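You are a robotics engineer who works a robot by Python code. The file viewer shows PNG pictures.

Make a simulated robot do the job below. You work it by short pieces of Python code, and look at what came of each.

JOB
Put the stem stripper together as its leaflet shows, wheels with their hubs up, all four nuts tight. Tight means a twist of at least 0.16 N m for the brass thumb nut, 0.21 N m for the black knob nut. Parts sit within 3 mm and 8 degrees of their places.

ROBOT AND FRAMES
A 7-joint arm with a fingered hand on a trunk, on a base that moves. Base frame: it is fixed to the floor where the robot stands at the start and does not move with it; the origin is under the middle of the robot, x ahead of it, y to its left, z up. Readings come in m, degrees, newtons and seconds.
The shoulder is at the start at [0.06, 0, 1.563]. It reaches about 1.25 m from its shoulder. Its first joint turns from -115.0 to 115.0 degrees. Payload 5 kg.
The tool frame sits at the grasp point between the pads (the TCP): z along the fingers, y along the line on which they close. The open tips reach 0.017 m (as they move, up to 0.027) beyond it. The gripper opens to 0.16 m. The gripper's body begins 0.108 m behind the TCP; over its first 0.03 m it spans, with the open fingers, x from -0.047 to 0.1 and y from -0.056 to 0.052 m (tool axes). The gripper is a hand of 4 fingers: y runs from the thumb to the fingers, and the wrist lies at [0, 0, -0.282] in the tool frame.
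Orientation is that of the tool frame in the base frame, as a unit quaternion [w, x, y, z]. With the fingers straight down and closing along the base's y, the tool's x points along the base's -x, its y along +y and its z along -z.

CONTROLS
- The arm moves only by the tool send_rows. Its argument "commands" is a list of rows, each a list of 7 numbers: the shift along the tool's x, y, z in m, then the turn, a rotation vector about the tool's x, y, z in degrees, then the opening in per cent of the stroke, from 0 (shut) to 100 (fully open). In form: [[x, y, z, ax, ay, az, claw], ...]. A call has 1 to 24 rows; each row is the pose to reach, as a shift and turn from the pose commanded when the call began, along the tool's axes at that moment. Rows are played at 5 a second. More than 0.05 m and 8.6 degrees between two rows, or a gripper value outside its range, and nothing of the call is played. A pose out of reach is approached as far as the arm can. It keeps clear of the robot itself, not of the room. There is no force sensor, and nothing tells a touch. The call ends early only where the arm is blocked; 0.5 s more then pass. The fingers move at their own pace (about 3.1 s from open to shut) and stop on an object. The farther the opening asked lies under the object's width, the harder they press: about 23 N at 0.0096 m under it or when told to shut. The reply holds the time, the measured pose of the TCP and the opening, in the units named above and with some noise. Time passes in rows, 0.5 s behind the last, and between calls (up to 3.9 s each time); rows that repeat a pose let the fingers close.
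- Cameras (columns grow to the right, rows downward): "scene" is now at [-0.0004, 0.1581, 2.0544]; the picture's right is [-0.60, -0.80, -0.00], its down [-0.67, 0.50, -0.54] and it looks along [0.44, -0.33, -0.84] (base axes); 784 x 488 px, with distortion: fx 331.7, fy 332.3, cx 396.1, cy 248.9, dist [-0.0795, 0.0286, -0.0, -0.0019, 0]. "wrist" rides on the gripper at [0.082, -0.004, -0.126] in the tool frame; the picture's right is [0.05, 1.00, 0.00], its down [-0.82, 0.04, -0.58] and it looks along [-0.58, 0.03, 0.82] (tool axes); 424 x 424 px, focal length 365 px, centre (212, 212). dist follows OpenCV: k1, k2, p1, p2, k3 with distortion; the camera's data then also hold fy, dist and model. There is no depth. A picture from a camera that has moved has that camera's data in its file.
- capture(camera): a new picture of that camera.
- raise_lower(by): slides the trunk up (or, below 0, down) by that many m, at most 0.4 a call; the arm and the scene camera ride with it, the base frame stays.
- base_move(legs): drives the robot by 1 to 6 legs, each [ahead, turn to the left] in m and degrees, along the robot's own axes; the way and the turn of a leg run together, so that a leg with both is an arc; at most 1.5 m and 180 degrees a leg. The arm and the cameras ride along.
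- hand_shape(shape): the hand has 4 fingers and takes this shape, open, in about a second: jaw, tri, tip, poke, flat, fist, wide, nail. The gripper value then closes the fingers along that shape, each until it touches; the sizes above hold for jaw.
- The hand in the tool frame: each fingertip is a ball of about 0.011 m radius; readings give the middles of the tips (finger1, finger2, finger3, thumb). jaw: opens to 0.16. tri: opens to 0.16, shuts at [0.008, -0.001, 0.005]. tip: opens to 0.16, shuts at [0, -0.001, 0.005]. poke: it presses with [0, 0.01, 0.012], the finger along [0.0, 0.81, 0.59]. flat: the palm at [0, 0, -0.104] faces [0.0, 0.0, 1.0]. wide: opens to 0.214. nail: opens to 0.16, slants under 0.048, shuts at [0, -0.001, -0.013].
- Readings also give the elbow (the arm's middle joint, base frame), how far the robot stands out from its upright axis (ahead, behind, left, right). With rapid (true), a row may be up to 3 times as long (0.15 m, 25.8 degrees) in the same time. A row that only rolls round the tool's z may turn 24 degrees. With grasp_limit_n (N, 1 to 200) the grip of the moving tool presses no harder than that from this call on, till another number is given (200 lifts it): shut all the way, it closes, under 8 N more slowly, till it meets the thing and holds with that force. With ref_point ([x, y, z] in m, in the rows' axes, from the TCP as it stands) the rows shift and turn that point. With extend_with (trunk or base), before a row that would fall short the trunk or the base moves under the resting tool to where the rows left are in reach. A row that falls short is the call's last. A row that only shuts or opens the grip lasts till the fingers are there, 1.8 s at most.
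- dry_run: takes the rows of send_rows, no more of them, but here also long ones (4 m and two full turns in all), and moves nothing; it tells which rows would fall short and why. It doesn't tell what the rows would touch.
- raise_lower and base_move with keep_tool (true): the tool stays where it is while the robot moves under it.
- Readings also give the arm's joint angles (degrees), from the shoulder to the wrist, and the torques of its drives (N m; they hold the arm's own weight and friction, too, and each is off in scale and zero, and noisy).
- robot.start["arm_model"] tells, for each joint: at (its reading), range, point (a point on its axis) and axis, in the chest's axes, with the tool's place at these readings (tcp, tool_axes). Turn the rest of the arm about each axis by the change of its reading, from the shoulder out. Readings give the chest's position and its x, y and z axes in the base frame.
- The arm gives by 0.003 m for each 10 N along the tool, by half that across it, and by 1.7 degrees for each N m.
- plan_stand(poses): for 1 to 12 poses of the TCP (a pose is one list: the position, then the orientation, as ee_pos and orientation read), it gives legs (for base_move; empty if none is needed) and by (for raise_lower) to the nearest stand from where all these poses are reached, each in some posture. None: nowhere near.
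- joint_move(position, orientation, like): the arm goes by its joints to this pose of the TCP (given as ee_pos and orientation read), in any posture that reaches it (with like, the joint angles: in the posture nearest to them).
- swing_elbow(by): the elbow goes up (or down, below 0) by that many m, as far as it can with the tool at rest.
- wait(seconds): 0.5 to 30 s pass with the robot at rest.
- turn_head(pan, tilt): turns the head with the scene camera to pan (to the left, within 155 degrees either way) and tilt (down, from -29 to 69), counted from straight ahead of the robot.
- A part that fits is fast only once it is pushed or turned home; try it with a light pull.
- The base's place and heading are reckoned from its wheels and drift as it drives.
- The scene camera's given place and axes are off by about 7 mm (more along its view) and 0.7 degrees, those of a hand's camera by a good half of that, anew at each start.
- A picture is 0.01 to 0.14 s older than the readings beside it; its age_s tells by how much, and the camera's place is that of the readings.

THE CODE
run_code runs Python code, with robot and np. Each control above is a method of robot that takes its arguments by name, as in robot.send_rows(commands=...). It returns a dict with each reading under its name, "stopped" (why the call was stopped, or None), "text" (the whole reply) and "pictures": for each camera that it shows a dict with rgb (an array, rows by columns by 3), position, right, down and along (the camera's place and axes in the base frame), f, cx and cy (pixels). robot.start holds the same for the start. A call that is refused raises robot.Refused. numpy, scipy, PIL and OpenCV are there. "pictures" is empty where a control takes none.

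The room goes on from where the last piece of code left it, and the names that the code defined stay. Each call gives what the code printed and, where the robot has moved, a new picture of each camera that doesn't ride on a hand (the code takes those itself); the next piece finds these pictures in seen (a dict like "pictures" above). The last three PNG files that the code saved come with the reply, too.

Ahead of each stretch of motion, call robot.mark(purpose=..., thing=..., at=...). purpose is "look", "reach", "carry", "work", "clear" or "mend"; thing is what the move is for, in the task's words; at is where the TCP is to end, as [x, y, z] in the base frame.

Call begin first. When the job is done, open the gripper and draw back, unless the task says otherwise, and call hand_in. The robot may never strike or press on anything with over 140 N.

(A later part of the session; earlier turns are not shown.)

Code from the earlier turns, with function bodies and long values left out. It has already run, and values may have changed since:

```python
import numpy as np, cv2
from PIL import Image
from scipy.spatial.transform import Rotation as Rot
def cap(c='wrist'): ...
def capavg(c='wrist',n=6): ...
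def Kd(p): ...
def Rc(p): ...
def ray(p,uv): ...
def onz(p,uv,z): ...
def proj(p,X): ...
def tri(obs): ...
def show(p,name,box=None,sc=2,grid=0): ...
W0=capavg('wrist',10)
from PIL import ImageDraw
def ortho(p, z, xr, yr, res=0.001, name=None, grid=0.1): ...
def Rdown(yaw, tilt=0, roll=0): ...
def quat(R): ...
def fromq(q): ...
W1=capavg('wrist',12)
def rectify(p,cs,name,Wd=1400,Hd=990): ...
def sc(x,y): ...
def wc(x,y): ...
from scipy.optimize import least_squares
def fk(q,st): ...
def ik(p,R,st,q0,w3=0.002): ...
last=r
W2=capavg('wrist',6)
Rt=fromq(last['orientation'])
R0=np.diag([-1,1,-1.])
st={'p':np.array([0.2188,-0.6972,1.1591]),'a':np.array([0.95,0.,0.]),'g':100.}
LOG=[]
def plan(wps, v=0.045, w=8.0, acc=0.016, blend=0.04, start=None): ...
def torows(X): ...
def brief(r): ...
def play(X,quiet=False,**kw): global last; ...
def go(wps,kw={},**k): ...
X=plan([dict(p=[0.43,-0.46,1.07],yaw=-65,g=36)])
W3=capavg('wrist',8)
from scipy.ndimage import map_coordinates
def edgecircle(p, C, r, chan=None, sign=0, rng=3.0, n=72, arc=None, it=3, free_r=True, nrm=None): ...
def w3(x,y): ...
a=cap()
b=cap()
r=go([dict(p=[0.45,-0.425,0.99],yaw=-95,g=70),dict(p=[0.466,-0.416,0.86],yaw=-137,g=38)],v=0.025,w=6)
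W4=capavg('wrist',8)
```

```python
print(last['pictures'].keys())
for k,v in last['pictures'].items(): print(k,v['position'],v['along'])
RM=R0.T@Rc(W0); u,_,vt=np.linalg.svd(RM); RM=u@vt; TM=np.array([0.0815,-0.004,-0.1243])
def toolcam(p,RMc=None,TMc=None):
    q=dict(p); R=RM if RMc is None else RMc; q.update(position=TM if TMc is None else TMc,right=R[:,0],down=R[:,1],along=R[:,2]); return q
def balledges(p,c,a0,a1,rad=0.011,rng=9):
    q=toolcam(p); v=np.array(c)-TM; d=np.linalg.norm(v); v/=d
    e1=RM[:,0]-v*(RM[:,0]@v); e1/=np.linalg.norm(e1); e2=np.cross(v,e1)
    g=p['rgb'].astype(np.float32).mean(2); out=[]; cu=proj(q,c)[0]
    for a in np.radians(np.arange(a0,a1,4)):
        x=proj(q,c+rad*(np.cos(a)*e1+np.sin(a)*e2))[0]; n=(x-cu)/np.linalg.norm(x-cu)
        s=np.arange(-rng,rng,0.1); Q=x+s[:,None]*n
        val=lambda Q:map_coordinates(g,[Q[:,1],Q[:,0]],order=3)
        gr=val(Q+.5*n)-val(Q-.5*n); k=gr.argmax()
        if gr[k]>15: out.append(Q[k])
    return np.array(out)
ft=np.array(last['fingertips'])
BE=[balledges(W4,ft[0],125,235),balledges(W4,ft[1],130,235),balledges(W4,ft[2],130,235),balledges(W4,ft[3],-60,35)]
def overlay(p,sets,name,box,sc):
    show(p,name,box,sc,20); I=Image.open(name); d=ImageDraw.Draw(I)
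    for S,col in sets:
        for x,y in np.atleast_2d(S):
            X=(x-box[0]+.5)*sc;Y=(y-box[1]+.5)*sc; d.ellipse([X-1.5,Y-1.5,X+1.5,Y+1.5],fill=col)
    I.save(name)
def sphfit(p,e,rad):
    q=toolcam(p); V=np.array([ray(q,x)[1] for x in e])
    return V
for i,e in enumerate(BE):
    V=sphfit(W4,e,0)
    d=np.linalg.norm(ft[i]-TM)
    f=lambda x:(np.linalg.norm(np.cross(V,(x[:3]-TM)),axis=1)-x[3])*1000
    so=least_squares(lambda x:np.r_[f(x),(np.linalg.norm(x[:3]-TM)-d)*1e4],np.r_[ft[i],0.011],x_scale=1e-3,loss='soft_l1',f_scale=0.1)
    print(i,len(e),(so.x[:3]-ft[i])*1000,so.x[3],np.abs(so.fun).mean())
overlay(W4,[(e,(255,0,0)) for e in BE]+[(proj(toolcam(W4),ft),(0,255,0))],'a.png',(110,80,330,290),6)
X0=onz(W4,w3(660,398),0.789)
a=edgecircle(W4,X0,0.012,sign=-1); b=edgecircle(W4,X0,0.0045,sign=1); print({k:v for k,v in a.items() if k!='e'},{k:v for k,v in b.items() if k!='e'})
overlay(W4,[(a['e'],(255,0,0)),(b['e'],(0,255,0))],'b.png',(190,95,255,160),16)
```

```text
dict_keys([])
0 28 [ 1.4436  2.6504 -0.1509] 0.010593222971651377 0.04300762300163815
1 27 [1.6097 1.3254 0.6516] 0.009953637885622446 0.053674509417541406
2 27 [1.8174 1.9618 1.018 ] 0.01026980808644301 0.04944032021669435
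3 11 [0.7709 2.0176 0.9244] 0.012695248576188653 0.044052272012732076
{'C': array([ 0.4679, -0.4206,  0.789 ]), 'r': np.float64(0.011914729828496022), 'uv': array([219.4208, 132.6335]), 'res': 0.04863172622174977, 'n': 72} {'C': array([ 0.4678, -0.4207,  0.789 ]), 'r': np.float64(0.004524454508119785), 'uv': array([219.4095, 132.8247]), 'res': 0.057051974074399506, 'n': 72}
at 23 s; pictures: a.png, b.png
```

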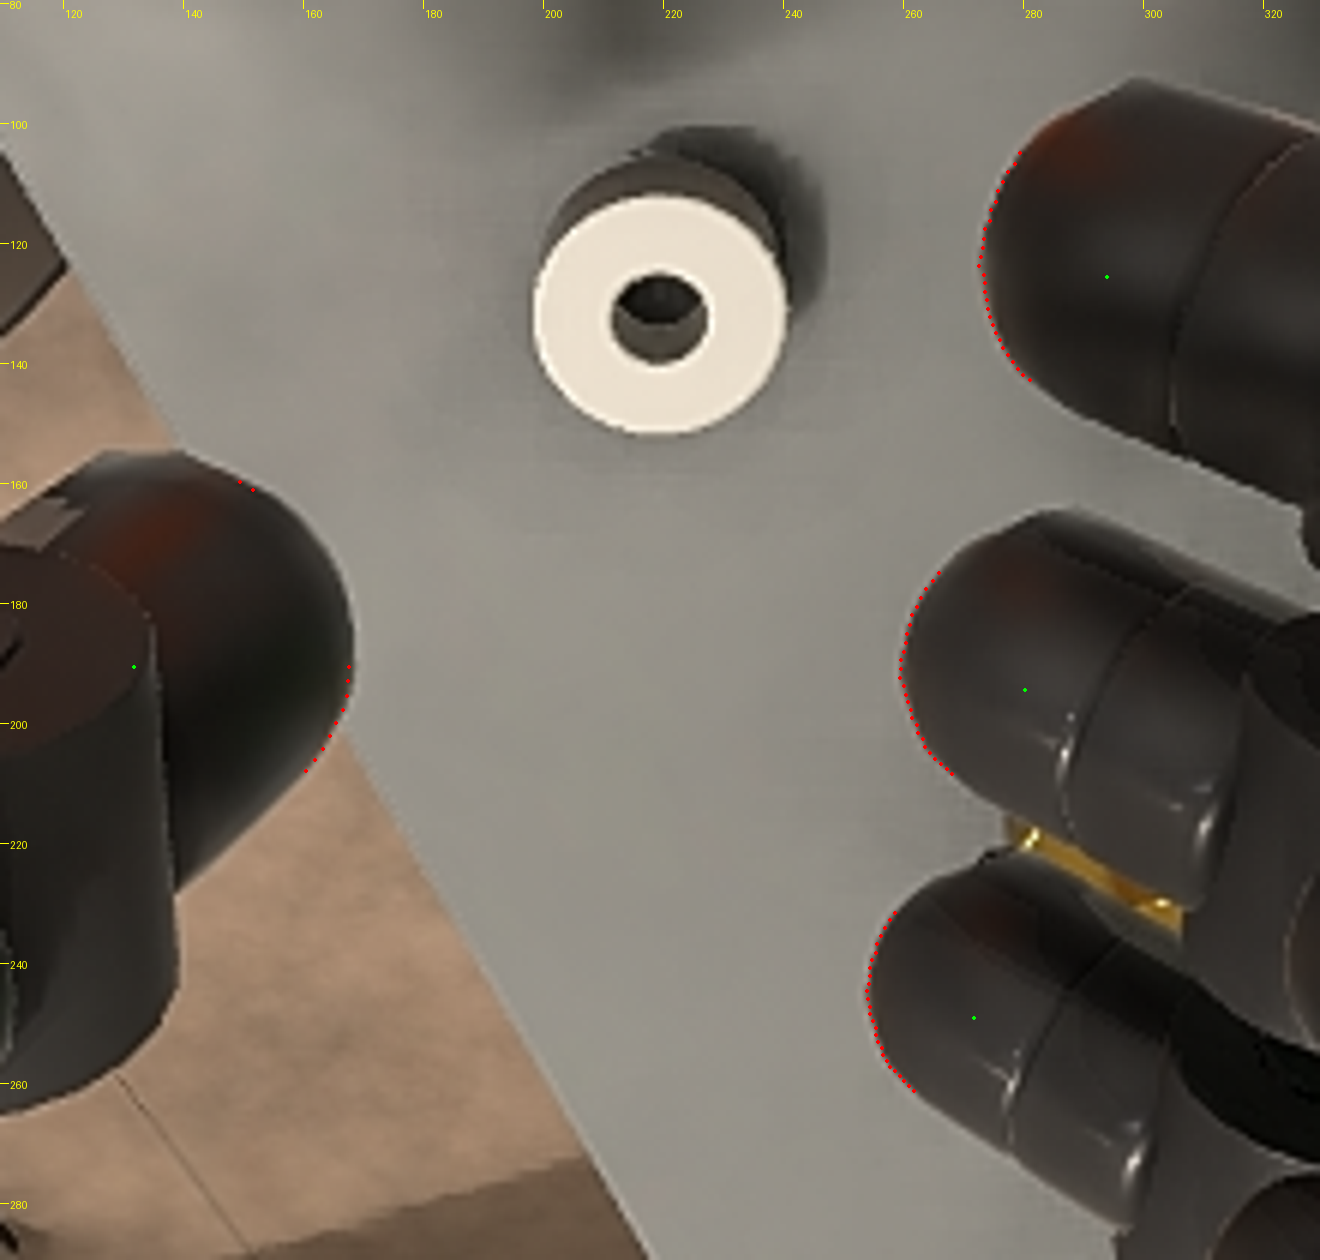

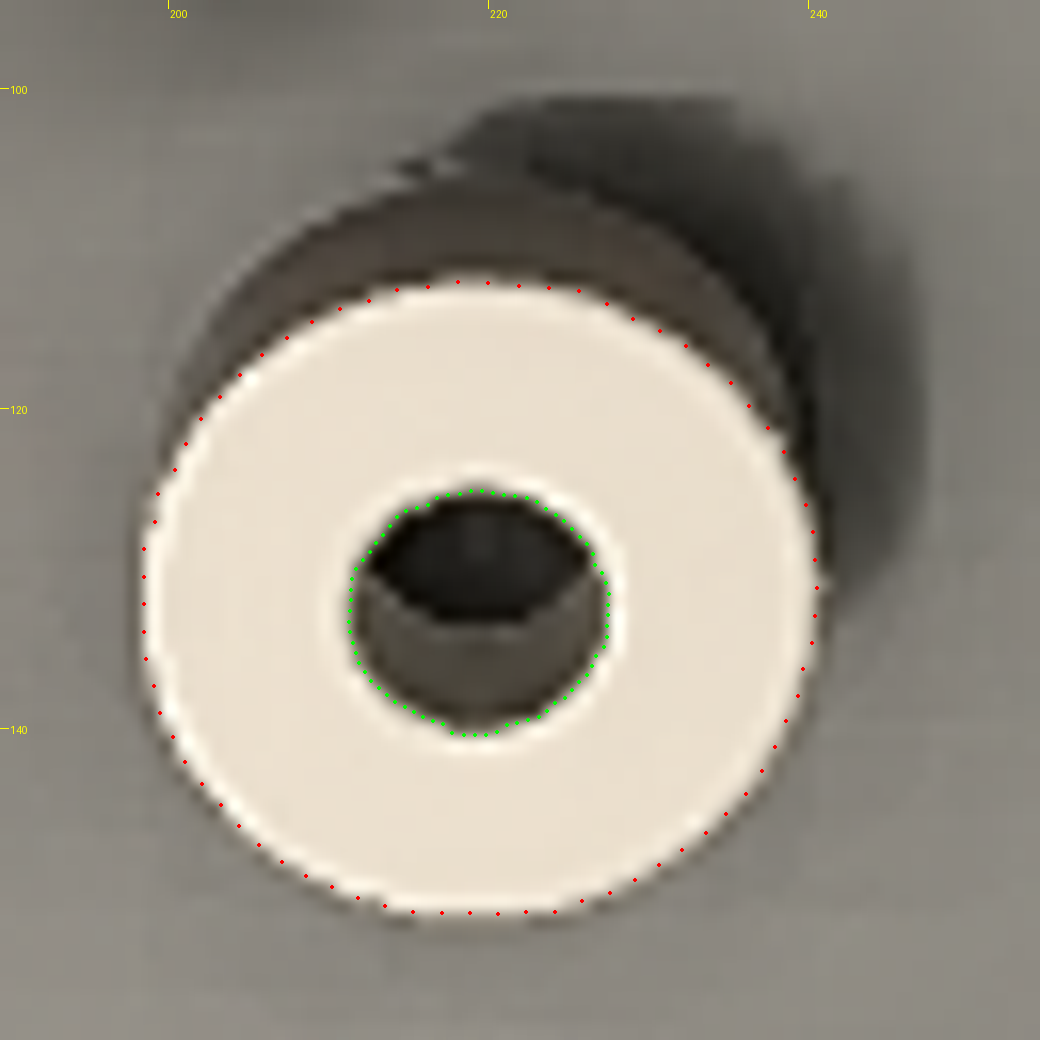

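```python
from scipy.sparse import lil_matrix
VW={'W1':W1,'W3':W3,'W4':W4}; OBS=[]; SIZ=[]; BALL=[]; ZG={}
CAL={'d':np.zeros(6),'P':{},'v':{},'r':{'white':0.012}}
def corr(p,d=None,v=None):
    d=CAL['d'] if d is None else d
    R=Rc(p); q=dict(p); pos=np.array(p['position'])+R@d[:3]; R=R@Rot.from_rotvec(d[3:]).as_matrix()
    if v is not None:
        Rv=Rot.from_rotvec(v[3:]).as_matrix(); pos=pos+v[:3]; R=Rv@R
    q.update(position=pos,right=R[:,0],down=R[:,1],along=R[:,2]); return q
def pj(q,X):
    Y=(X-q['position'])@Rc(q); return np.array([q['cx']+q['f']*Y[0]/Y[2],q['cy']+q['f']*Y[1]/Y[2]])
def addcirc(vn,name,X0,r,sign=-1,rname=None,**k):
    p=corr(VW[vn]); a=edgecircle(p,X0,r,sign=sign,**k); OBS.append((vn,name,a['uv'],0.2))
    if rname: SIZ.append((vn,name,a['r']/(p['position'][2]-a['C'][2]),rname))
    return a
def ba(verbose=True,spos=0.0006,srot=0.07):
    names=sorted({o[1] for o in OBS}); vs=list(VW); rn=list(CAL['r'])
    for n in names:
        if n not in CAL['P']:
            ob=[(corr(VW[o[0]]),o[2]) for o in OBS if o[1]==n]
            CAL['P'][n]=tri(ob)[0] if len(ob)>1 else onz(*ob[0],0.79)
    x0=np.r_[CAL['d'],np.concatenate([CAL['v'].get(v,np.zeros(6)) for v in vs]),np.concatenate([CAL['P'][n] for n in names]),[CAL['r'][k] for k in rn]]
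    def un(x):
        i=6+6*len(vs); j=i+3*len(names)
        return x[:6],dict(zip(vs,x[6:i].reshape(-1,6))),dict(zip(names,x[i:j].reshape(-1,3))),dict(zip(rn,x[j:]))
    def f(x):
        d,V,P,Rr=un(x); Q={v:corr(VW[v],d,V[v]) for v in vs}
        out=[(pj(Q[v],P[n])-uv)/s for v,n,uv,s in OBS]
        out+=[[(Rr[rn_]/(Q[v]['position'][2]-P[n][2])/a-1)/0.004] for v,n,a,rn_ in SIZ]
        tc=corr(toolcam(W4),d); Rq=Rc(tc)
        for c,rad,nv in BALL:
            out.append((np.linalg.norm(np.cross(nv@Rq.T,c-tc['position']),axis=1)-rad)/0.0012)
        out+=[d[:3]/0.004,d[3:]/np.radians(0.4)]+[np.r_[V[v][:3]/spos,V[v][3:]/np.radians(srot)] for v in vs]
        for g in ZG.values():
            z=np.array([P[n][2] for n in g if n in P]); out.append((z-z.mean())/0.0002)
        out.append([(P[n][2]-CAL['P'][n][2])/0.05 for n in names])
        return np.concatenate(out)
    so=least_squares(f,x0,x_scale=1e-3,loss='soft_l1',f_scale=2.)
    d,V,P,Rr=un(so.x); CAL.update(d=d,v=V,r=Rr); CAL['P'].update(P)
    sd=np.sqrt(np.diag(np.linalg.inv(so.jac.T@so.jac))); sD,_,sP,_=un(sd)
    if verbose:
        print('mount mm',(RM@d[:3]*1000).round(2),'deg',np.degrees(d[3:]).round(2),'sd',(sD[:3]*1000).round(1),'rms',np.sqrt(np.mean(so.fun**2)).round(2),Rr)
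        for n in names: print(n,P[n],(sP[n]*1000).round(1))
        for v in vs: print(v,(V[v][:3]*1000).round(1),np.degrees(V[v][3:]).round(2))
        for i,o in enumerate(OBS):
            if np.abs(so.fun[2*i:2*i+2]).max()>3: print('big',o[:2],so.fun[2*i:2*i+2]*o[3])
def addballs(p,ft,E):
    for i,e in E.items():
        nv=np.c_[(e-212)/p['f'],np.ones(len(e))]; nv/=np.linalg.norm(nv,axis=1)[:,None]
        BALL.append((np.array(ft[i]),0.012 if i==3 else 0.010,nv[np.linspace(0,len(nv)-1,9).astype(int)]))
BE[3]=balledges(W4,ft[3]+[.0015,.002,.001],-55,35,rad=0.012)
addballs(W4,ft,dict(enumerate(BE)))
addcirc('W4','white1',X0,0.012,rname='white')
addcirc('W3','white1',onz(W3,w3(798,86),0.789),0.012,rname='white')
a=addcirc('W1','white1',onz(W1,wc(1119,632),0.789),0.012,rng=1.5)
addcirc('W3','white2',onz(W3,w3(1084,895),0.789),0.012,rng=1.5);addcirc('W1','white2',onz(W1,wc(610,1009),0.789),0.012,rng=1.5)
def z7(x,y): return (230+x/7-.5,170+y/7-.5)
def z9(x,y): return (160+x/9-.5,260+y/9-.5)
def z8(x,y): return (155+x/8-.5,5+y/8-.5)
for n,a,b in [('brass1',z8(545,757),z7(669,261)),('knob1',z8(169,1063),z7(421,154)),('wheelA',w3(1198.5,205),z7(975,746)),('shL',z9(1191,242),z7(429,1168)),('shR',z9(615,546),z7(110,1072)),('covR',z9(738,546),wc(415,868)),('postR',z9(129,1090),wc(599,993))]:
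    OBS.append(('W3',n,np.array(a),0.3));OBS.append(('W1',n,np.array(b),0.4))
OBS+= [('W3','cFR',np.array(w3(123,503)),0.8),('W1','cFR',np.array(wc(641,291)),0.8),('W4','cFR',np.array(w3(850,1202)),0.6),('W3','cBR',np.array(z9(1062,862)),0.8),('W1','cBR',np.array(wc(319,966)),0.8)]
ZG['white']=['white%d'%i for i in range(1,7)]; ZG['sh']=['shL','shR']; ZG['post']=['postL','postR']; ZG['c']=['cFR','cBR']
ba()
```

```text
mount mm [-0.07 -1.64 -3.1 ] deg [-0.   -0.25 -0.02] sd [0.4 0.5 1.4] rms 0.36 {'white': np.float64(0.011949434770379505)}
brass1 [ 0.4617 -0.5001  0.7961] [0.7 0.7 1.7]
cBR [ 0.8001 -0.8917  0.7812] [2.6 2.1 1.8]
cFR [ 0.2997 -0.6932  0.7812] [1.1 1.2 1.7]
covR [ 0.6717 -0.8134  0.7998] [1.7 1.4 1.9]
knob1 [ 0.4345 -0.5641  0.7997] [0.8 0.7 1.6]
postR [ 0.5129 -0.6964  1.0084] [0.9 0.8 1.3]
shL [ 0.5648 -0.5675  0.9723] [0.8 0.8 1.2]
shR [ 0.538  -0.6345  0.9724] [0.8 0.8 1.2]
wheelA [ 0.6057 -0.3841  0.8023] [1.2 0.9 2.2]
white1 [ 0.466  -0.4185  0.7922] [0.6 0.7 1.5]
white2 [ 0.8203 -0.6811  0.7922] [1.7 1.3 1.6]
W1 [ 0.1 -0.1  0.5] [-0.   -0.04  0.01]
W3 [-0.  -0.1 -0.6] [ 0.01 -0.   -0.02]
W4 [-0.1  0.2  0.1] [ 0.03 -0.01 -0.01]
at 23 s; pictures: none, as the robot has not moved
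```

```python
def toolpose(p):
    R=Rc(p)@RM.T; return np.array(p['position'])-R@TM,R
def offs(p):
    pt,R=toolpose(p); return pt-st['p'],Rot.from_matrix(R@st['R'].T).as_rotvec(degrees=True)
def look(name=None,n=6):
    p=capavg('wrist',n); p['st']=dict(st); p['last']={k:v for k,v in last.items() if k not in('pictures','text')}
    if name: VW[name]=p
    return p
print(offs(W4))
ZT=0.782; PC=np.array([0,-0.001,0])
off=(offs(W4)[0]+np.array(last['ee_pos'])-st['p'])/2
tgt=np.r_[CAL['P']['white1'][:2],ZT+0.0165]-st['R']@PC-off
print(tgt)
r=go([dict(p=tgt+[0,0,0.012],g=36),dict(p=tgt,v=0.005)],v=0.02,blend=0.005); print(r['fingertips'],r['joint torques'])
W5=look('W5'); print(offs(W5))
a=addcirc('W5','white1',CAL['P']['white1'],0.012,rname='white',rng=5); print(a['C'],a['r'])
pt,R=toolpose(W5); print('in tool',R.T@(a['C']-pt))
show(W5,'w.png',(100,80,340,300),5,20)
```

```text
(array([-0.0003, -0.001 , -0.0013]), array([ 0.0078,  0.3658, -0.0577]))
[ 0.4669 -0.4184  0.7998]
t 24.3 pos [0.4678, -0.4185, 0.7987] err mm [ 0.9 -0.1 -1.1] w 0.038 q [-6.1, 59.8, -2.7, 134.0, -9.2, -13.7, 17.0] stop None
[[0.0302, 0.0293, 0.006], [0.0001, 0.0291, 0.0058], [-0.0302, 0.0294, 0.0066], [-0.0003, -0.0313, 0.0038]] [-0.92, -34.32, -1.29, 1.06, -0.23, -0.1, -0.16]
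(array([ 0.0004,  0.0011, -0.0005]), array([-0.026 ,  0.2683, -0.063 ]))
[ 0.4657 -0.4169  0.7922] 0.011931211577582628
in tool [-0.0008 -0.0013  0.0072]
at 24 s; pictures: scene, w.png
```

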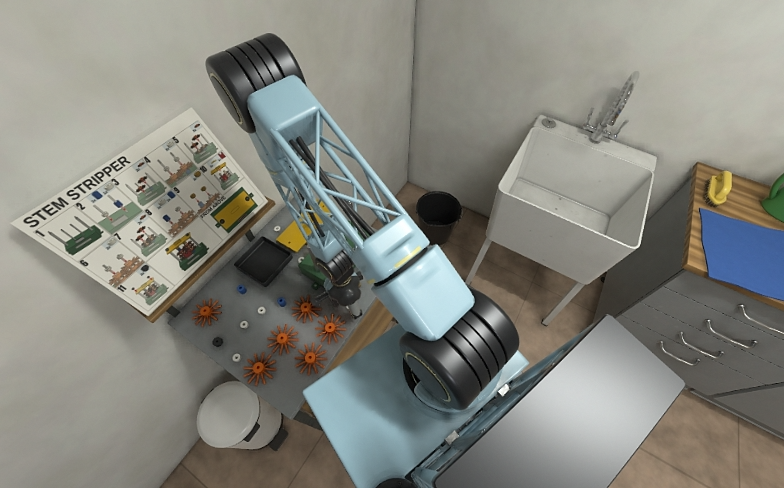

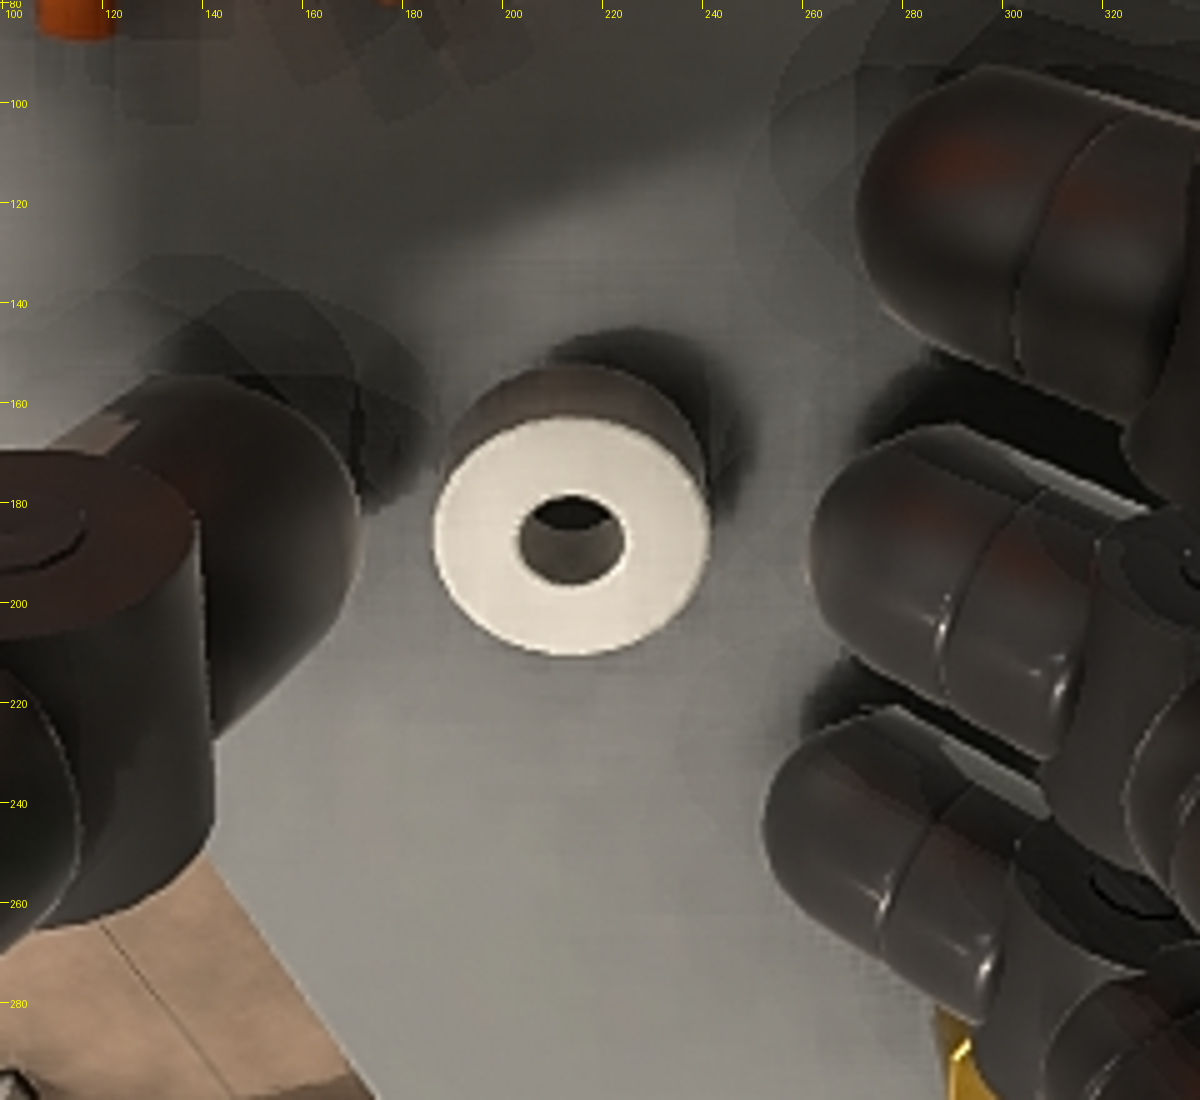

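```python
def state(p=None,g=None,yaw=None):
    x=np.r_[st['p'],st['a'],st['g']]
    if p is not None:x[:3]=p
    if g is not None:x[6]=g/1.6
    if yaw is not None:x[3]=yaw
    return x
p1=st['p']+st['R']@np.array([-0.0005,0,0.001])
r=play(np.array([state(p1),state(p1,14),state(p1,14)]),grasp_limit_n=10); print(r['fingertips'])
W6=look(); show(W6,'a.png',(130,110,300,270),6,20)
```

```text
t 25.3 pos [0.4674, -0.4187, 0.7984] err mm [ 0.9  0.1 -0.4] w 0.0197 q [-6.1, 59.8, -2.7, 134.0, -9.2, -13.8, 17.0] stop None
[[0.0299, 0.016, 0.0045], [0.0001, 0.0212, 0.0058], [-0.0301, 0.0172, 0.0051], [0.0007, -0.0183, 0.0027]]
at 25 s; pictures: scene, a.png
```

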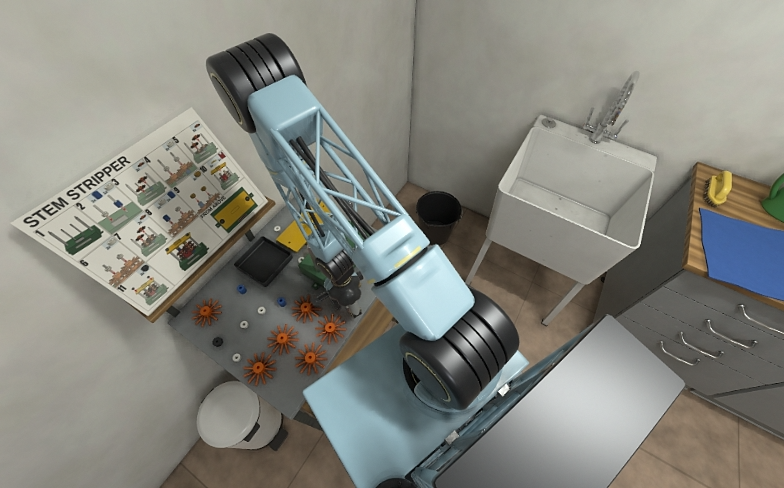

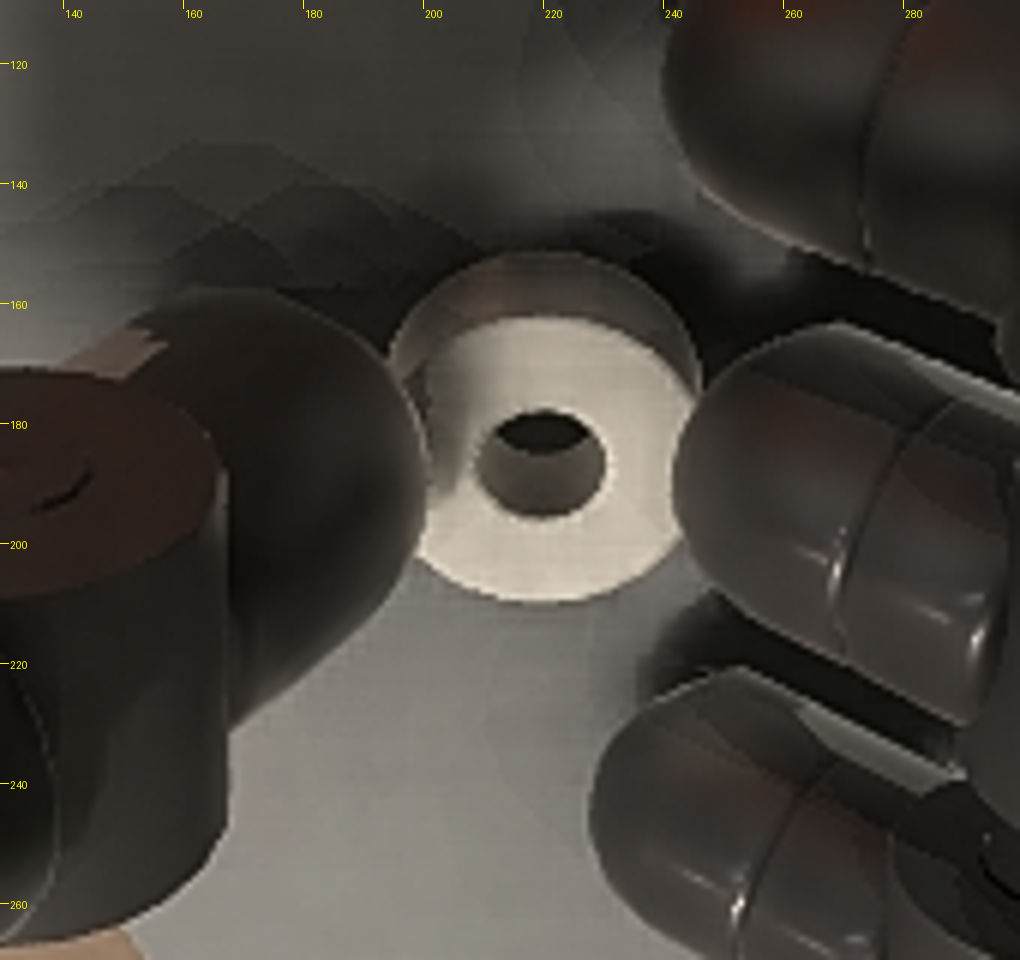

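```python
def inhand(p,r,z0,sign=-1,c0=None,**k):
    # circle in the tool frame (flip so that up is +z), depth from the known radius
    tc=corr(toolcam(p)); F=np.diag([-1,1,-1.]); q=dict(tc)
    for key in('position','right','down','along'): q[key]=F@tc[key]
    C=F@np.array([0,0,z0] if c0 is None else [c0[0],c0[1],z0]); a=edgecircle(q,C,r,sign=sign,**k)
    Cz=F@a['C']; Cr=tc['position']+(Cz-tc['position'])*r/a['r']
    return dict(Cz=Cz,Cr=Cr,r=a['r'],e=a['e'],res=a['res'],n=a['n'],uv=a['uv'])
def pr(a): print({k:(np.round(v*1000,2) if k in('Cz','Cr','r','C') else v) for k,v in a.items() if k!='e'})
ARC=[(-55,56),(130,231)]
pr(inhand(W5,0.012,0.007,rng=5,arc=ARC)); pr(inhand(W6,0.012,0.007,c0=[0,0.002],rng=5,arc=ARC))
robot.mark(purpose='carry',thing='white spacer',at=[0.565,-0.5675,0.88])
r=go([dict(d=[0,0,0.02],v=0.007)]); print(r['fingertips'])
W7=look(); show(W7,'a.png',(130,110,300,270),6,20)
pr(inhand(W7,0.012,0.007,c0=[0,0.002],rng=5,arc=ARC))
```

```text
{'Cz': array([-0.74, -1.35,  7.  ]), 'Cr': array([-1.17, -1.33,  7.7 ]), 'r': np.float64(11.94), 'res': 0.04353824509341266, 'n': 44, 'uv': array([213.7083, 187.7821])}
{'Cz': array([-0.26,  1.3 ,  7.  ]), 'Cr': array([-0.78,  1.34,  7.84]), 'r': np.float64(11.93), 'res': 0.057056349209752034, 'n': 38, 'uv': array([219.9166, 187.1101])}
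t 26.3 pos [0.4652, -0.4189, 0.8183] err mm [-1.3 -0.1 -0.5] w 0.0145 q [-5.8, 57.2, -2.6, 135.4, -9.3, -12.6, 16.8] stop None
[[0.0308, 0.0175, 0.0062], [0.0003, 0.0173, 0.0057], [-0.0297, 0.0169, 0.0054], [-0.0007, -0.0178, 0.0034]]
{'Cz': array([0.97, 1.13, 7.  ]), 'Cr': array([-7.95,  1.88, 21.91]), 'r': np.float64(10.8), 'res': 0.15825879206543547, 'n': 13, 'uv': array([219.7003, 184.6237])}
at 26 s; pictures: scene, a.png
```

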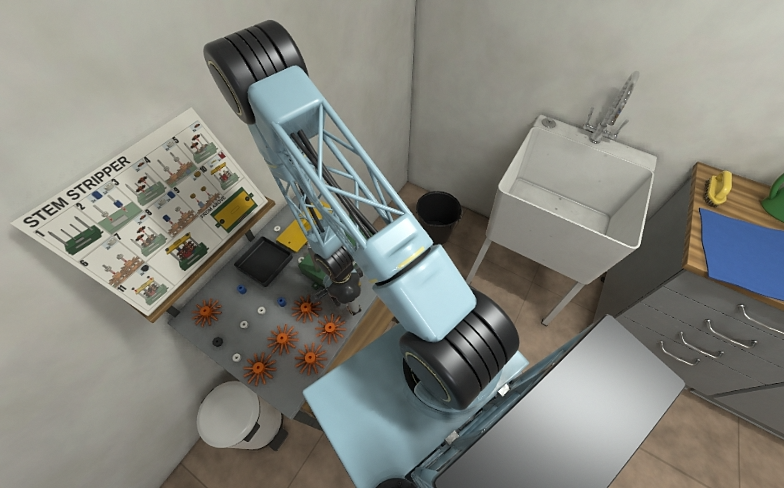

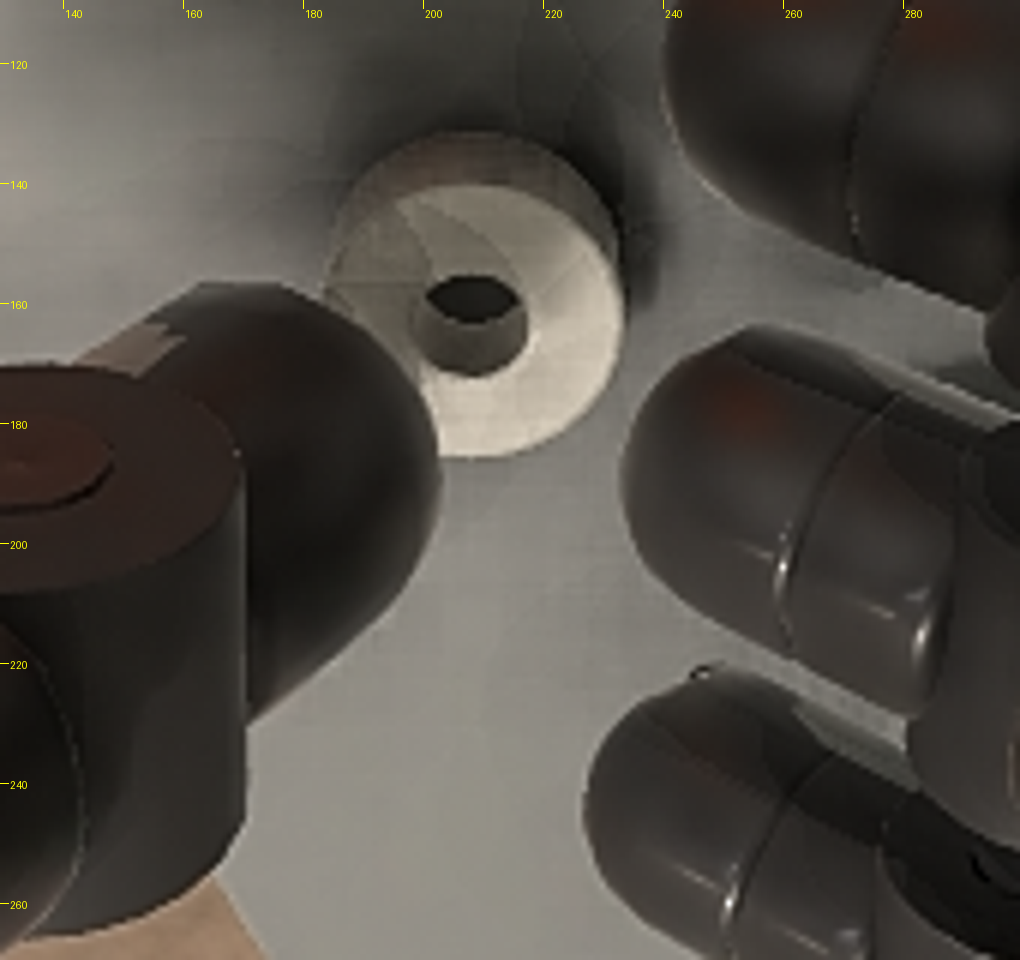

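```python
def balledges2(p,c,a0,a1,rad,rng=5,thr=10):
    q=corr(toolcam(p)); c=np.array(c); v=c-q['position']; v/=np.linalg.norm(v)
    e1=RM[:,0]-v*(RM[:,0]@v); e1/=np.linalg.norm(e1); e2=np.cross(v,e1)
    g=p['rgb'].astype(np.float32).mean(2); out=[]; cu=proj(q,c)[0]; mod=[]
    for a in np.radians(np.arange(a0,a1,4)):
        x=proj(q,c+rad*(np.cos(a)*e1+np.sin(a)*e2))[0]; n=(x-cu)/np.linalg.norm(x-cu); mod.append(x)
        s=np.arange(-rng,rng,0.1); Q=x+s[:,None]*n
        val=lambda Q:map_coordinates(g,[Q[:,1],Q[:,0]],order=3)
        gr=val(Q+.5*n)-val(Q-.5*n); k=gr.argmax()
        if gr[k]>thr: out.append(Q[k])
    return np.array(out),np.array(mod)
f1=np.array([[0.0299, 0.0899, 0.0063], [-0.0001, 0.0898, 0.0061], [-0.03, 0.0902, 0.006], [-0.0004, -0.0921, 0.0037]])
f7=np.array(last['fingertips'])
sets=[];EE={}
for i in range(4):
    e,m=balledges2(W1,f1[i],*((-90,90) if i==3 else (90,270)),0.012 if i==3 else 0.010); sets+=[(m,(0,255,0))]
overlay(W1,sets,'a.png',(0,120,424,300),3.5)
sets=[]
for i in range(4):
    e,m=balledges2(W7,f7[i],*((-180,180)),0.012 if i==3 else 0.010); sets+=[(m,(0,255,0))]
overlay(W7,sets,'b.png',(130,80,310,280),6)
f3=np.array([[0.0298, 0.1253, -0.0146], [-0.0001, 0.0283, -0.0122], [-0.0297, 0.1252, -0.015], [-0.0002, -0.0329, -0.014]])
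sets=[]
for i in (1,3):
    e,m=balledges2(W3,f3[i],*((-180,180)),0.012 if i==3 else 0.010); sets+=[(m,(0,255,0))]
overlay(W3,sets,'w.png',(70,150,350,280),5)
```

```text
at 26 s; pictures: a.png, b.png, w.png
```

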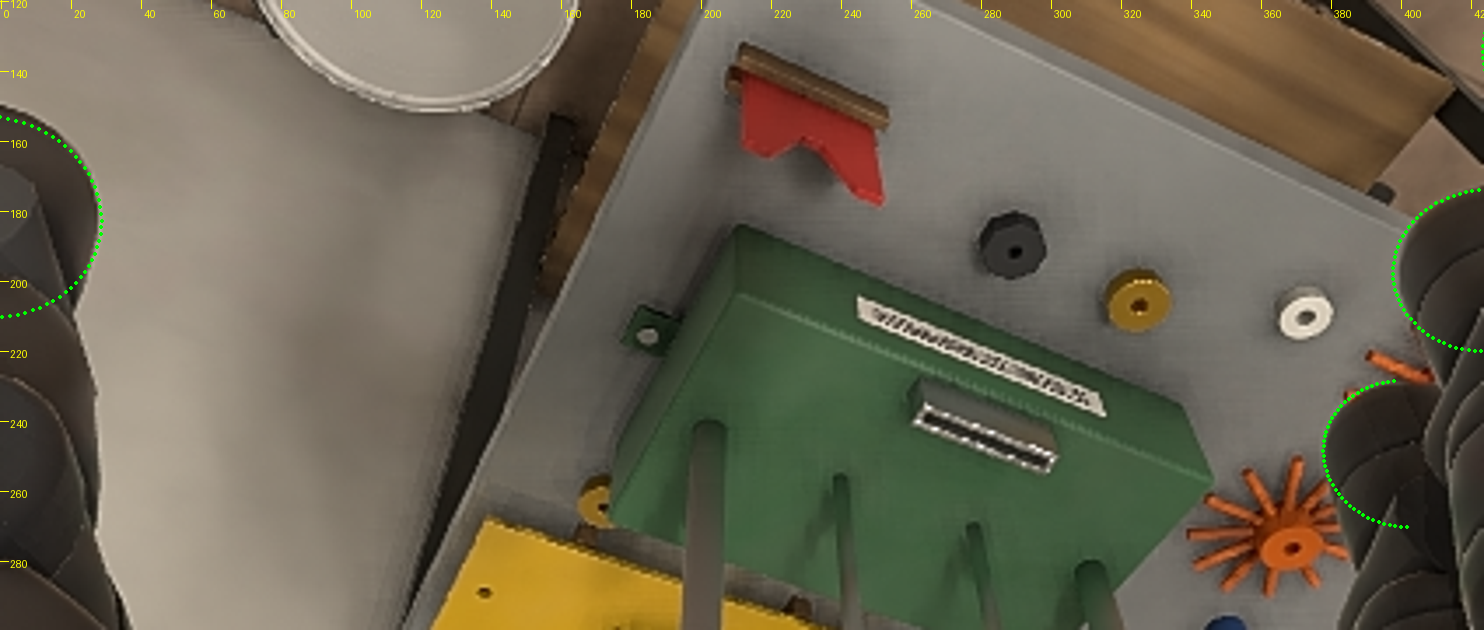

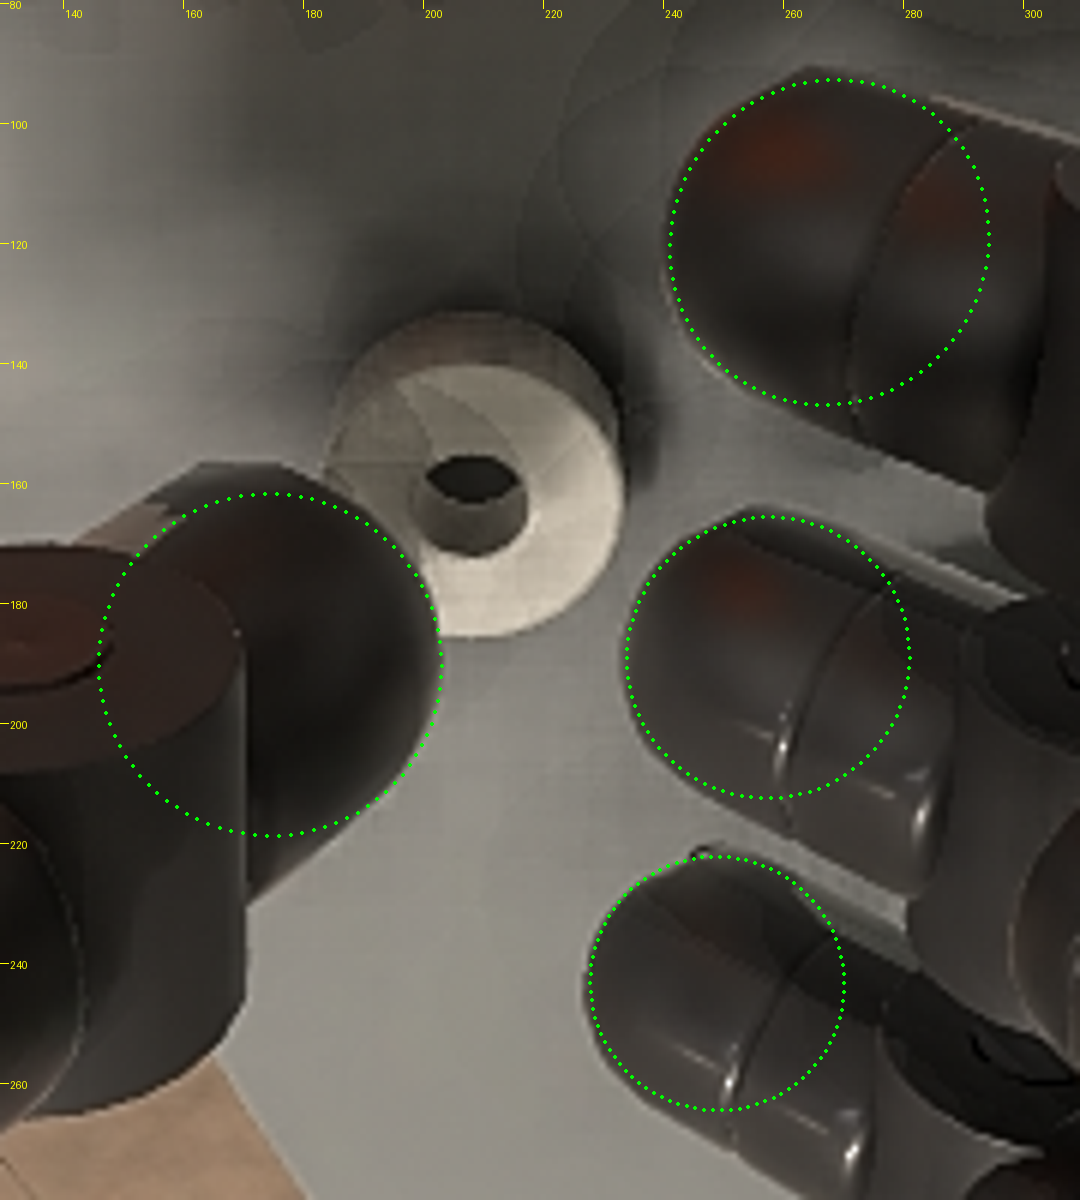

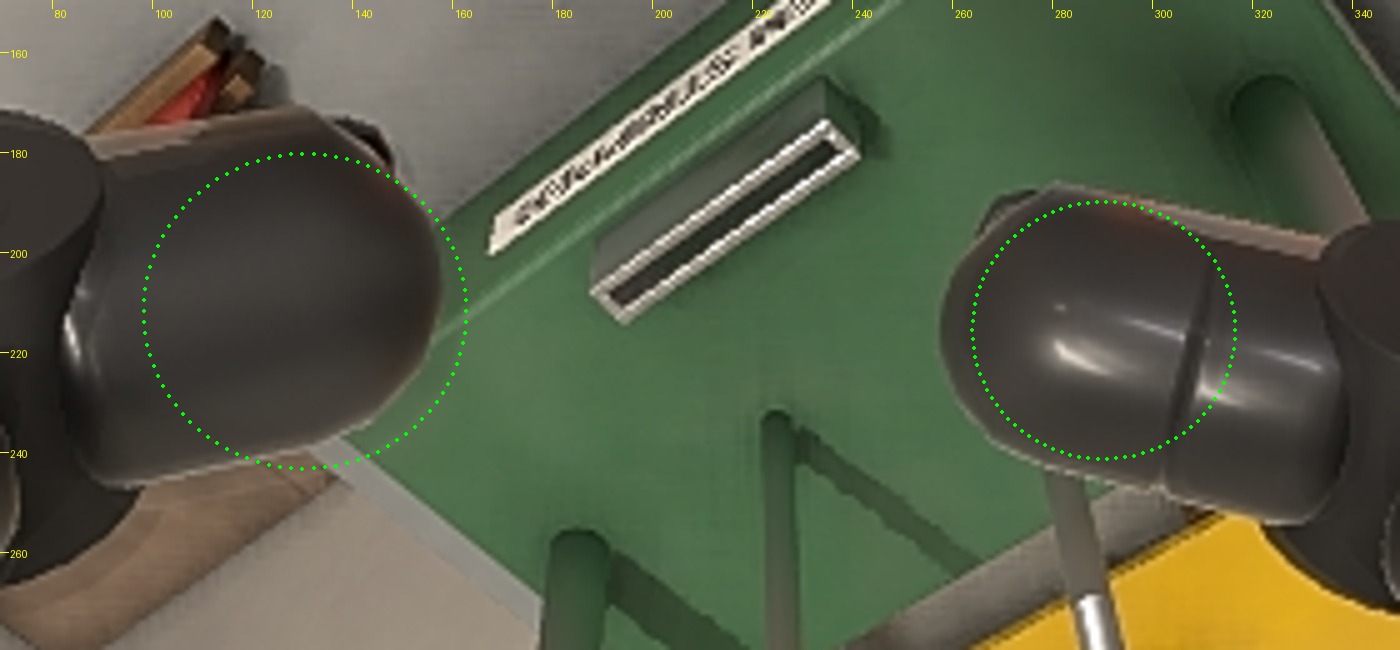

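```python
def addb(p,ft,arcs):
    E={}
    for i,(a0,a1) in arcs.items():
        e,_=balledges2(p,ft[i],a0,a1,0.012 if i==3 else 0.0103)
        if len(e)>4: E[i]=e
    for i,e in E.items():
        nv=np.c_[(e-212)/p['f'],np.ones(len(e))]; nv/=np.linalg.norm(nv,axis=1)[:,None]
        BALL.append((np.array(ft[i]),0.012 if i==3 else 0.0103,nv[np.linspace(0,len(nv)-1,9).astype(int)]))
BALL.clear()
addb(W4,ft,{0:(130,230),1:(130,230),2:(130,230),3:(-50,35)})
addb(W7,f7,{0:(130,230),1:(130,230),2:(130,230),3:(-50,35)})
addb(W1,f1,{1:(160,240),2:(165,205),3:(-50,20)})
addb(W0,np.array(robot.start['fingertips']),{1:(160,240),2:(165,205),3:(-50,20)})
ba(spos=0.0009)
zt=CAL['P']['white1'][2]
a=edgecircle(corr(W7),onz(corr(W7),(208,163),zt),0.0045,sign=0,rng=2); pr(a)
a2=edgecircle(corr(W7),a['C'],0.012,sign=-1,rng=2,arc=[(0,360)]); pr(a2)
pt,R=toolpose(W7); print('in tool',R.T@(a2['C']-pt),offs(W7))
```

```text
mount mm [-0.93 -1.81 -2.21] deg [ 0.07 -0.22 -0.21] sd [0.4 0.4 0.4] rms 0.32 {'white': np.float64(0.011974277157111237)}
brass1 [ 0.4612 -0.5     0.7949] [0.7 0.7 1.4]
cBR [ 0.8005 -0.8903  0.7797] [2.5 2.1 1.4]
cFR [ 0.2999 -0.6936  0.7797] [1.1 1.2 1.4]
covR [ 0.672  -0.8125  0.7983] [1.7 1.5 1.6]
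knob1 [ 0.4341 -0.5641  0.7986] [0.8 0.8 1.3]
postR [ 0.5131 -0.6957  1.0072] [0.9 0.9 0.9]
shL [ 0.5645 -0.5669  0.9712] [0.8 0.8 0.9]
shR [ 0.538  -0.6339  0.9713] [0.9 0.9 0.8]
wheelA [ 0.6049 -0.3836  0.8006] [1.2 0.8 1.9]
white1 [ 0.4652 -0.4185  0.7907] [0.6 0.6 1.1]
white2 [ 0.8199 -0.6798  0.7907] [1.5 1.4 1.2]
W1 [ 0.3 -0.1  0.8] [ 0.01 -0.01  0.01]
W3 [-0.4  0.4 -0.8] [ 0.01 -0.02 -0.02]
W4 [-0.2  0.6  0. ] [ 0.03 -0.01 -0.01]
W5 [ 0.3 -1.   0. ] [-0.01 -0.    0.01]
{'C': array([ 463.44, -416.92,  790.73]), 'r': np.float64(4.54), 'uv': array([208.0676, 163.9951]), 'res': 0.05218102405107807, 'n': 59}
{'C': array([ 463.43, -416.77,  790.73]), 'r': np.float64(11.95), 'uv': array([207.8327, 163.8113]), 'res': 0.05011983839307843, 'n': 45}
in tool [-0.     -0.0044  0.0271] (array([-0.    , -0.0012, -0.001 ]), array([0.0536, 0.2272, 0.0812]))
at 26 s; pictures: none, as the robot has not moved
```

```python
RW=CAL['r']['white']
pr(inhand(W5,RW,0.008,rng=3,arc=ARC)); pr(inhand(W6,RW,0.008,c0=[0,0.0015],rng=3,arc=ARC)); pr(inhand(W7,RW,0.027,c0=[0,-0.0044],rng=2))
robot.mark(purpose='mend',thing='white spacer',at=[0.4635,-0.417,0.797])
tgt=st['p']+st['R']@np.array([0,-0.0044+0.0003,0.0225])
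X=np.array([state(st['p']+(tgt-st['p'])*[.5,.5,0.1],34),state(tgt+[0,0,0.016],34),state(tgt+[0,0,0.012],34),state(tgt+[0,0,0.007],34),state(tgt+[0,0,0.003],34),state(tgt,34)])
r=play(X); print(r['fingertips'],r['joint torques'])
W8=look(); print(offs(W8)); pr(inhand(W8,RW,0.006,rng=5)); show(W8,'a.png',(130,110,300,270),6,20)
```

```text
{'Cz': array([-1.41, -1.47,  8.  ]), 'Cr': array([-1.71, -1.45,  8.49]), 'r': np.float64(11.93), 'res': 0.044872902064233694, 'n': 44, 'uv': array([213.7128, 187.7674])}
{'Cz': array([-0.93,  1.16,  8.  ]), 'Cr': array([-1.25,  1.19,  8.54]), 'r': np.float64(11.93), 'res': 0.05505119256549434, 'n': 38, 'uv': array([219.8825, 187.1066])}
{'Cz': array([ 0.03, -4.33, 27.  ]), 'Cr': array([-0.3 , -4.32, 27.63]), 'r': np.float64(11.93), 'res': 0.05110954200047112, 'n': 45, 'uv': array([207.8824, 163.8255])}
t 27.8 pos [0.4634, -0.4166, 0.7989] err mm [-0.4 -0.8  2.6] w 0.035 q [-6.1, 60.0, -2.7, 134.5, -9.0, -14.5, 16.8] stop None
[[0.0296, 0.0269, 0.0066], [0.0001, 0.0274, 0.0062], [-0.0305, 0.0267, 0.0059], [0.0, -0.0291, 0.0032]] [0.78, -29.17, 0.01, 0.4, -0.13, -0.13, -0.08]
(array([0.0007, 0.0002, 0.0031]), array([0.0691, 0.1434, 0.1159]))
{'Cz': array([ 0.63, -0.18,  6.  ]), 'Cr': array([-0.85, -0.07,  8.45]), 'r': np.float64(11.76), 'res': 0.047142887181967665, 'n': 72, 'uv': array([217.0181, 186.2726])}
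at 28 s; pictures: scene, a.png
```

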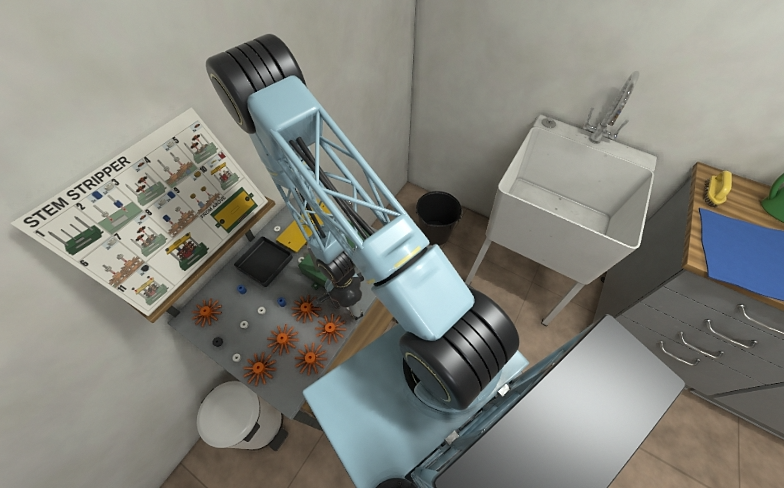

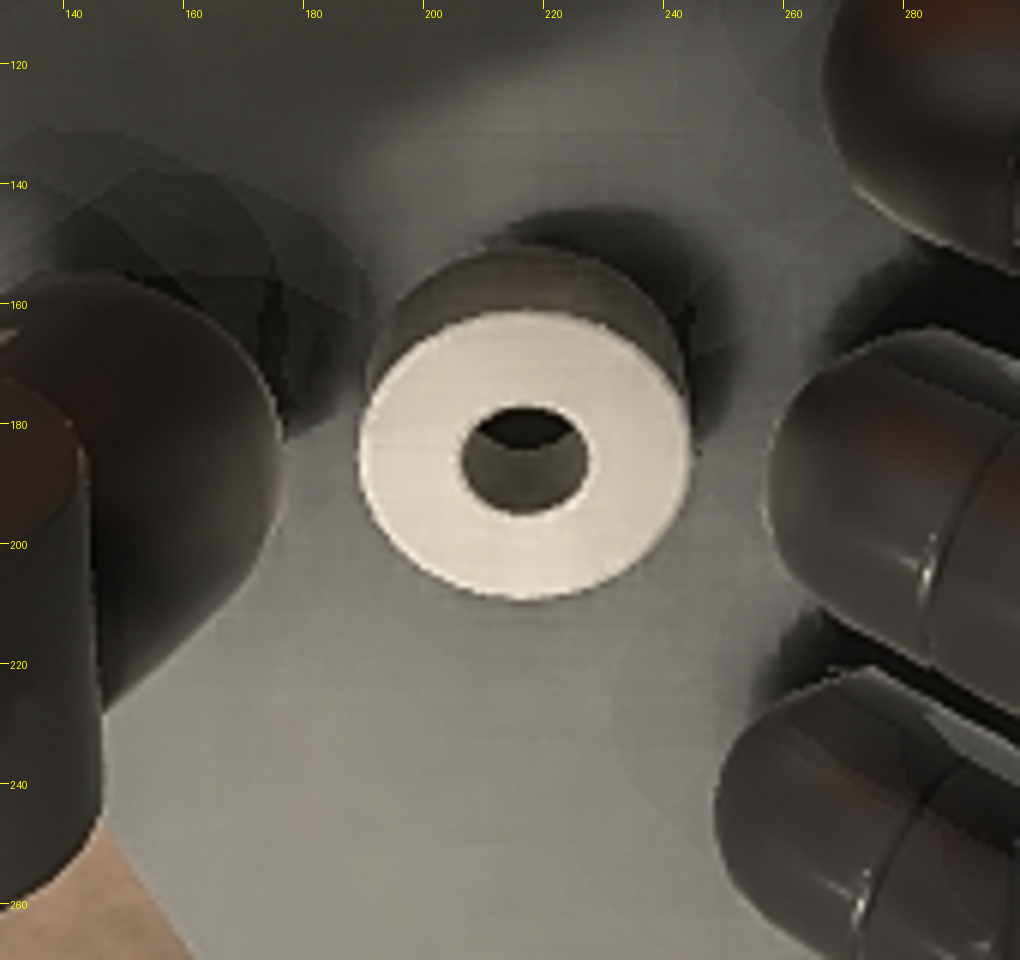

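```python
p1=st['p']+st['R']@np.array([-0.0005,0.0005,-0.0026])
r=play(np.array([state(p1),state(p1,16),state(p1,16),state(p1,16)]),grasp_limit_n=4); print(r['fingertips'])
W9=look(); show(W9,'a.png',(130,110,300,270),6,20); pr(inhand(W9,RW,0.008,rng=4,arc=ARC))
```

```text
t 29.1 pos [0.4643, -0.4162, 0.7989] err mm [0.6 0.3 0. ] w 0.0215 q [-6.1, 59.9, -2.7, 134.4, -9.0, -14.2, 16.8] stop None
[[0.0306, 0.0194, 0.0049], [0.0001, 0.0202, 0.0057], [-0.0298, 0.0198, 0.0045], [0.0001, -0.0222, 0.0031]]
{'Cz': array([-0.85, -0.38,  8.  ]), 'Cr': array([-0.74, -0.39,  7.82]), 'r': np.float64(11.99), 'res': 0.06534800982555944, 'n': 40, 'uv': array([216.3051, 186.7754])}
at 29 s; pictures: scene, a.png
```

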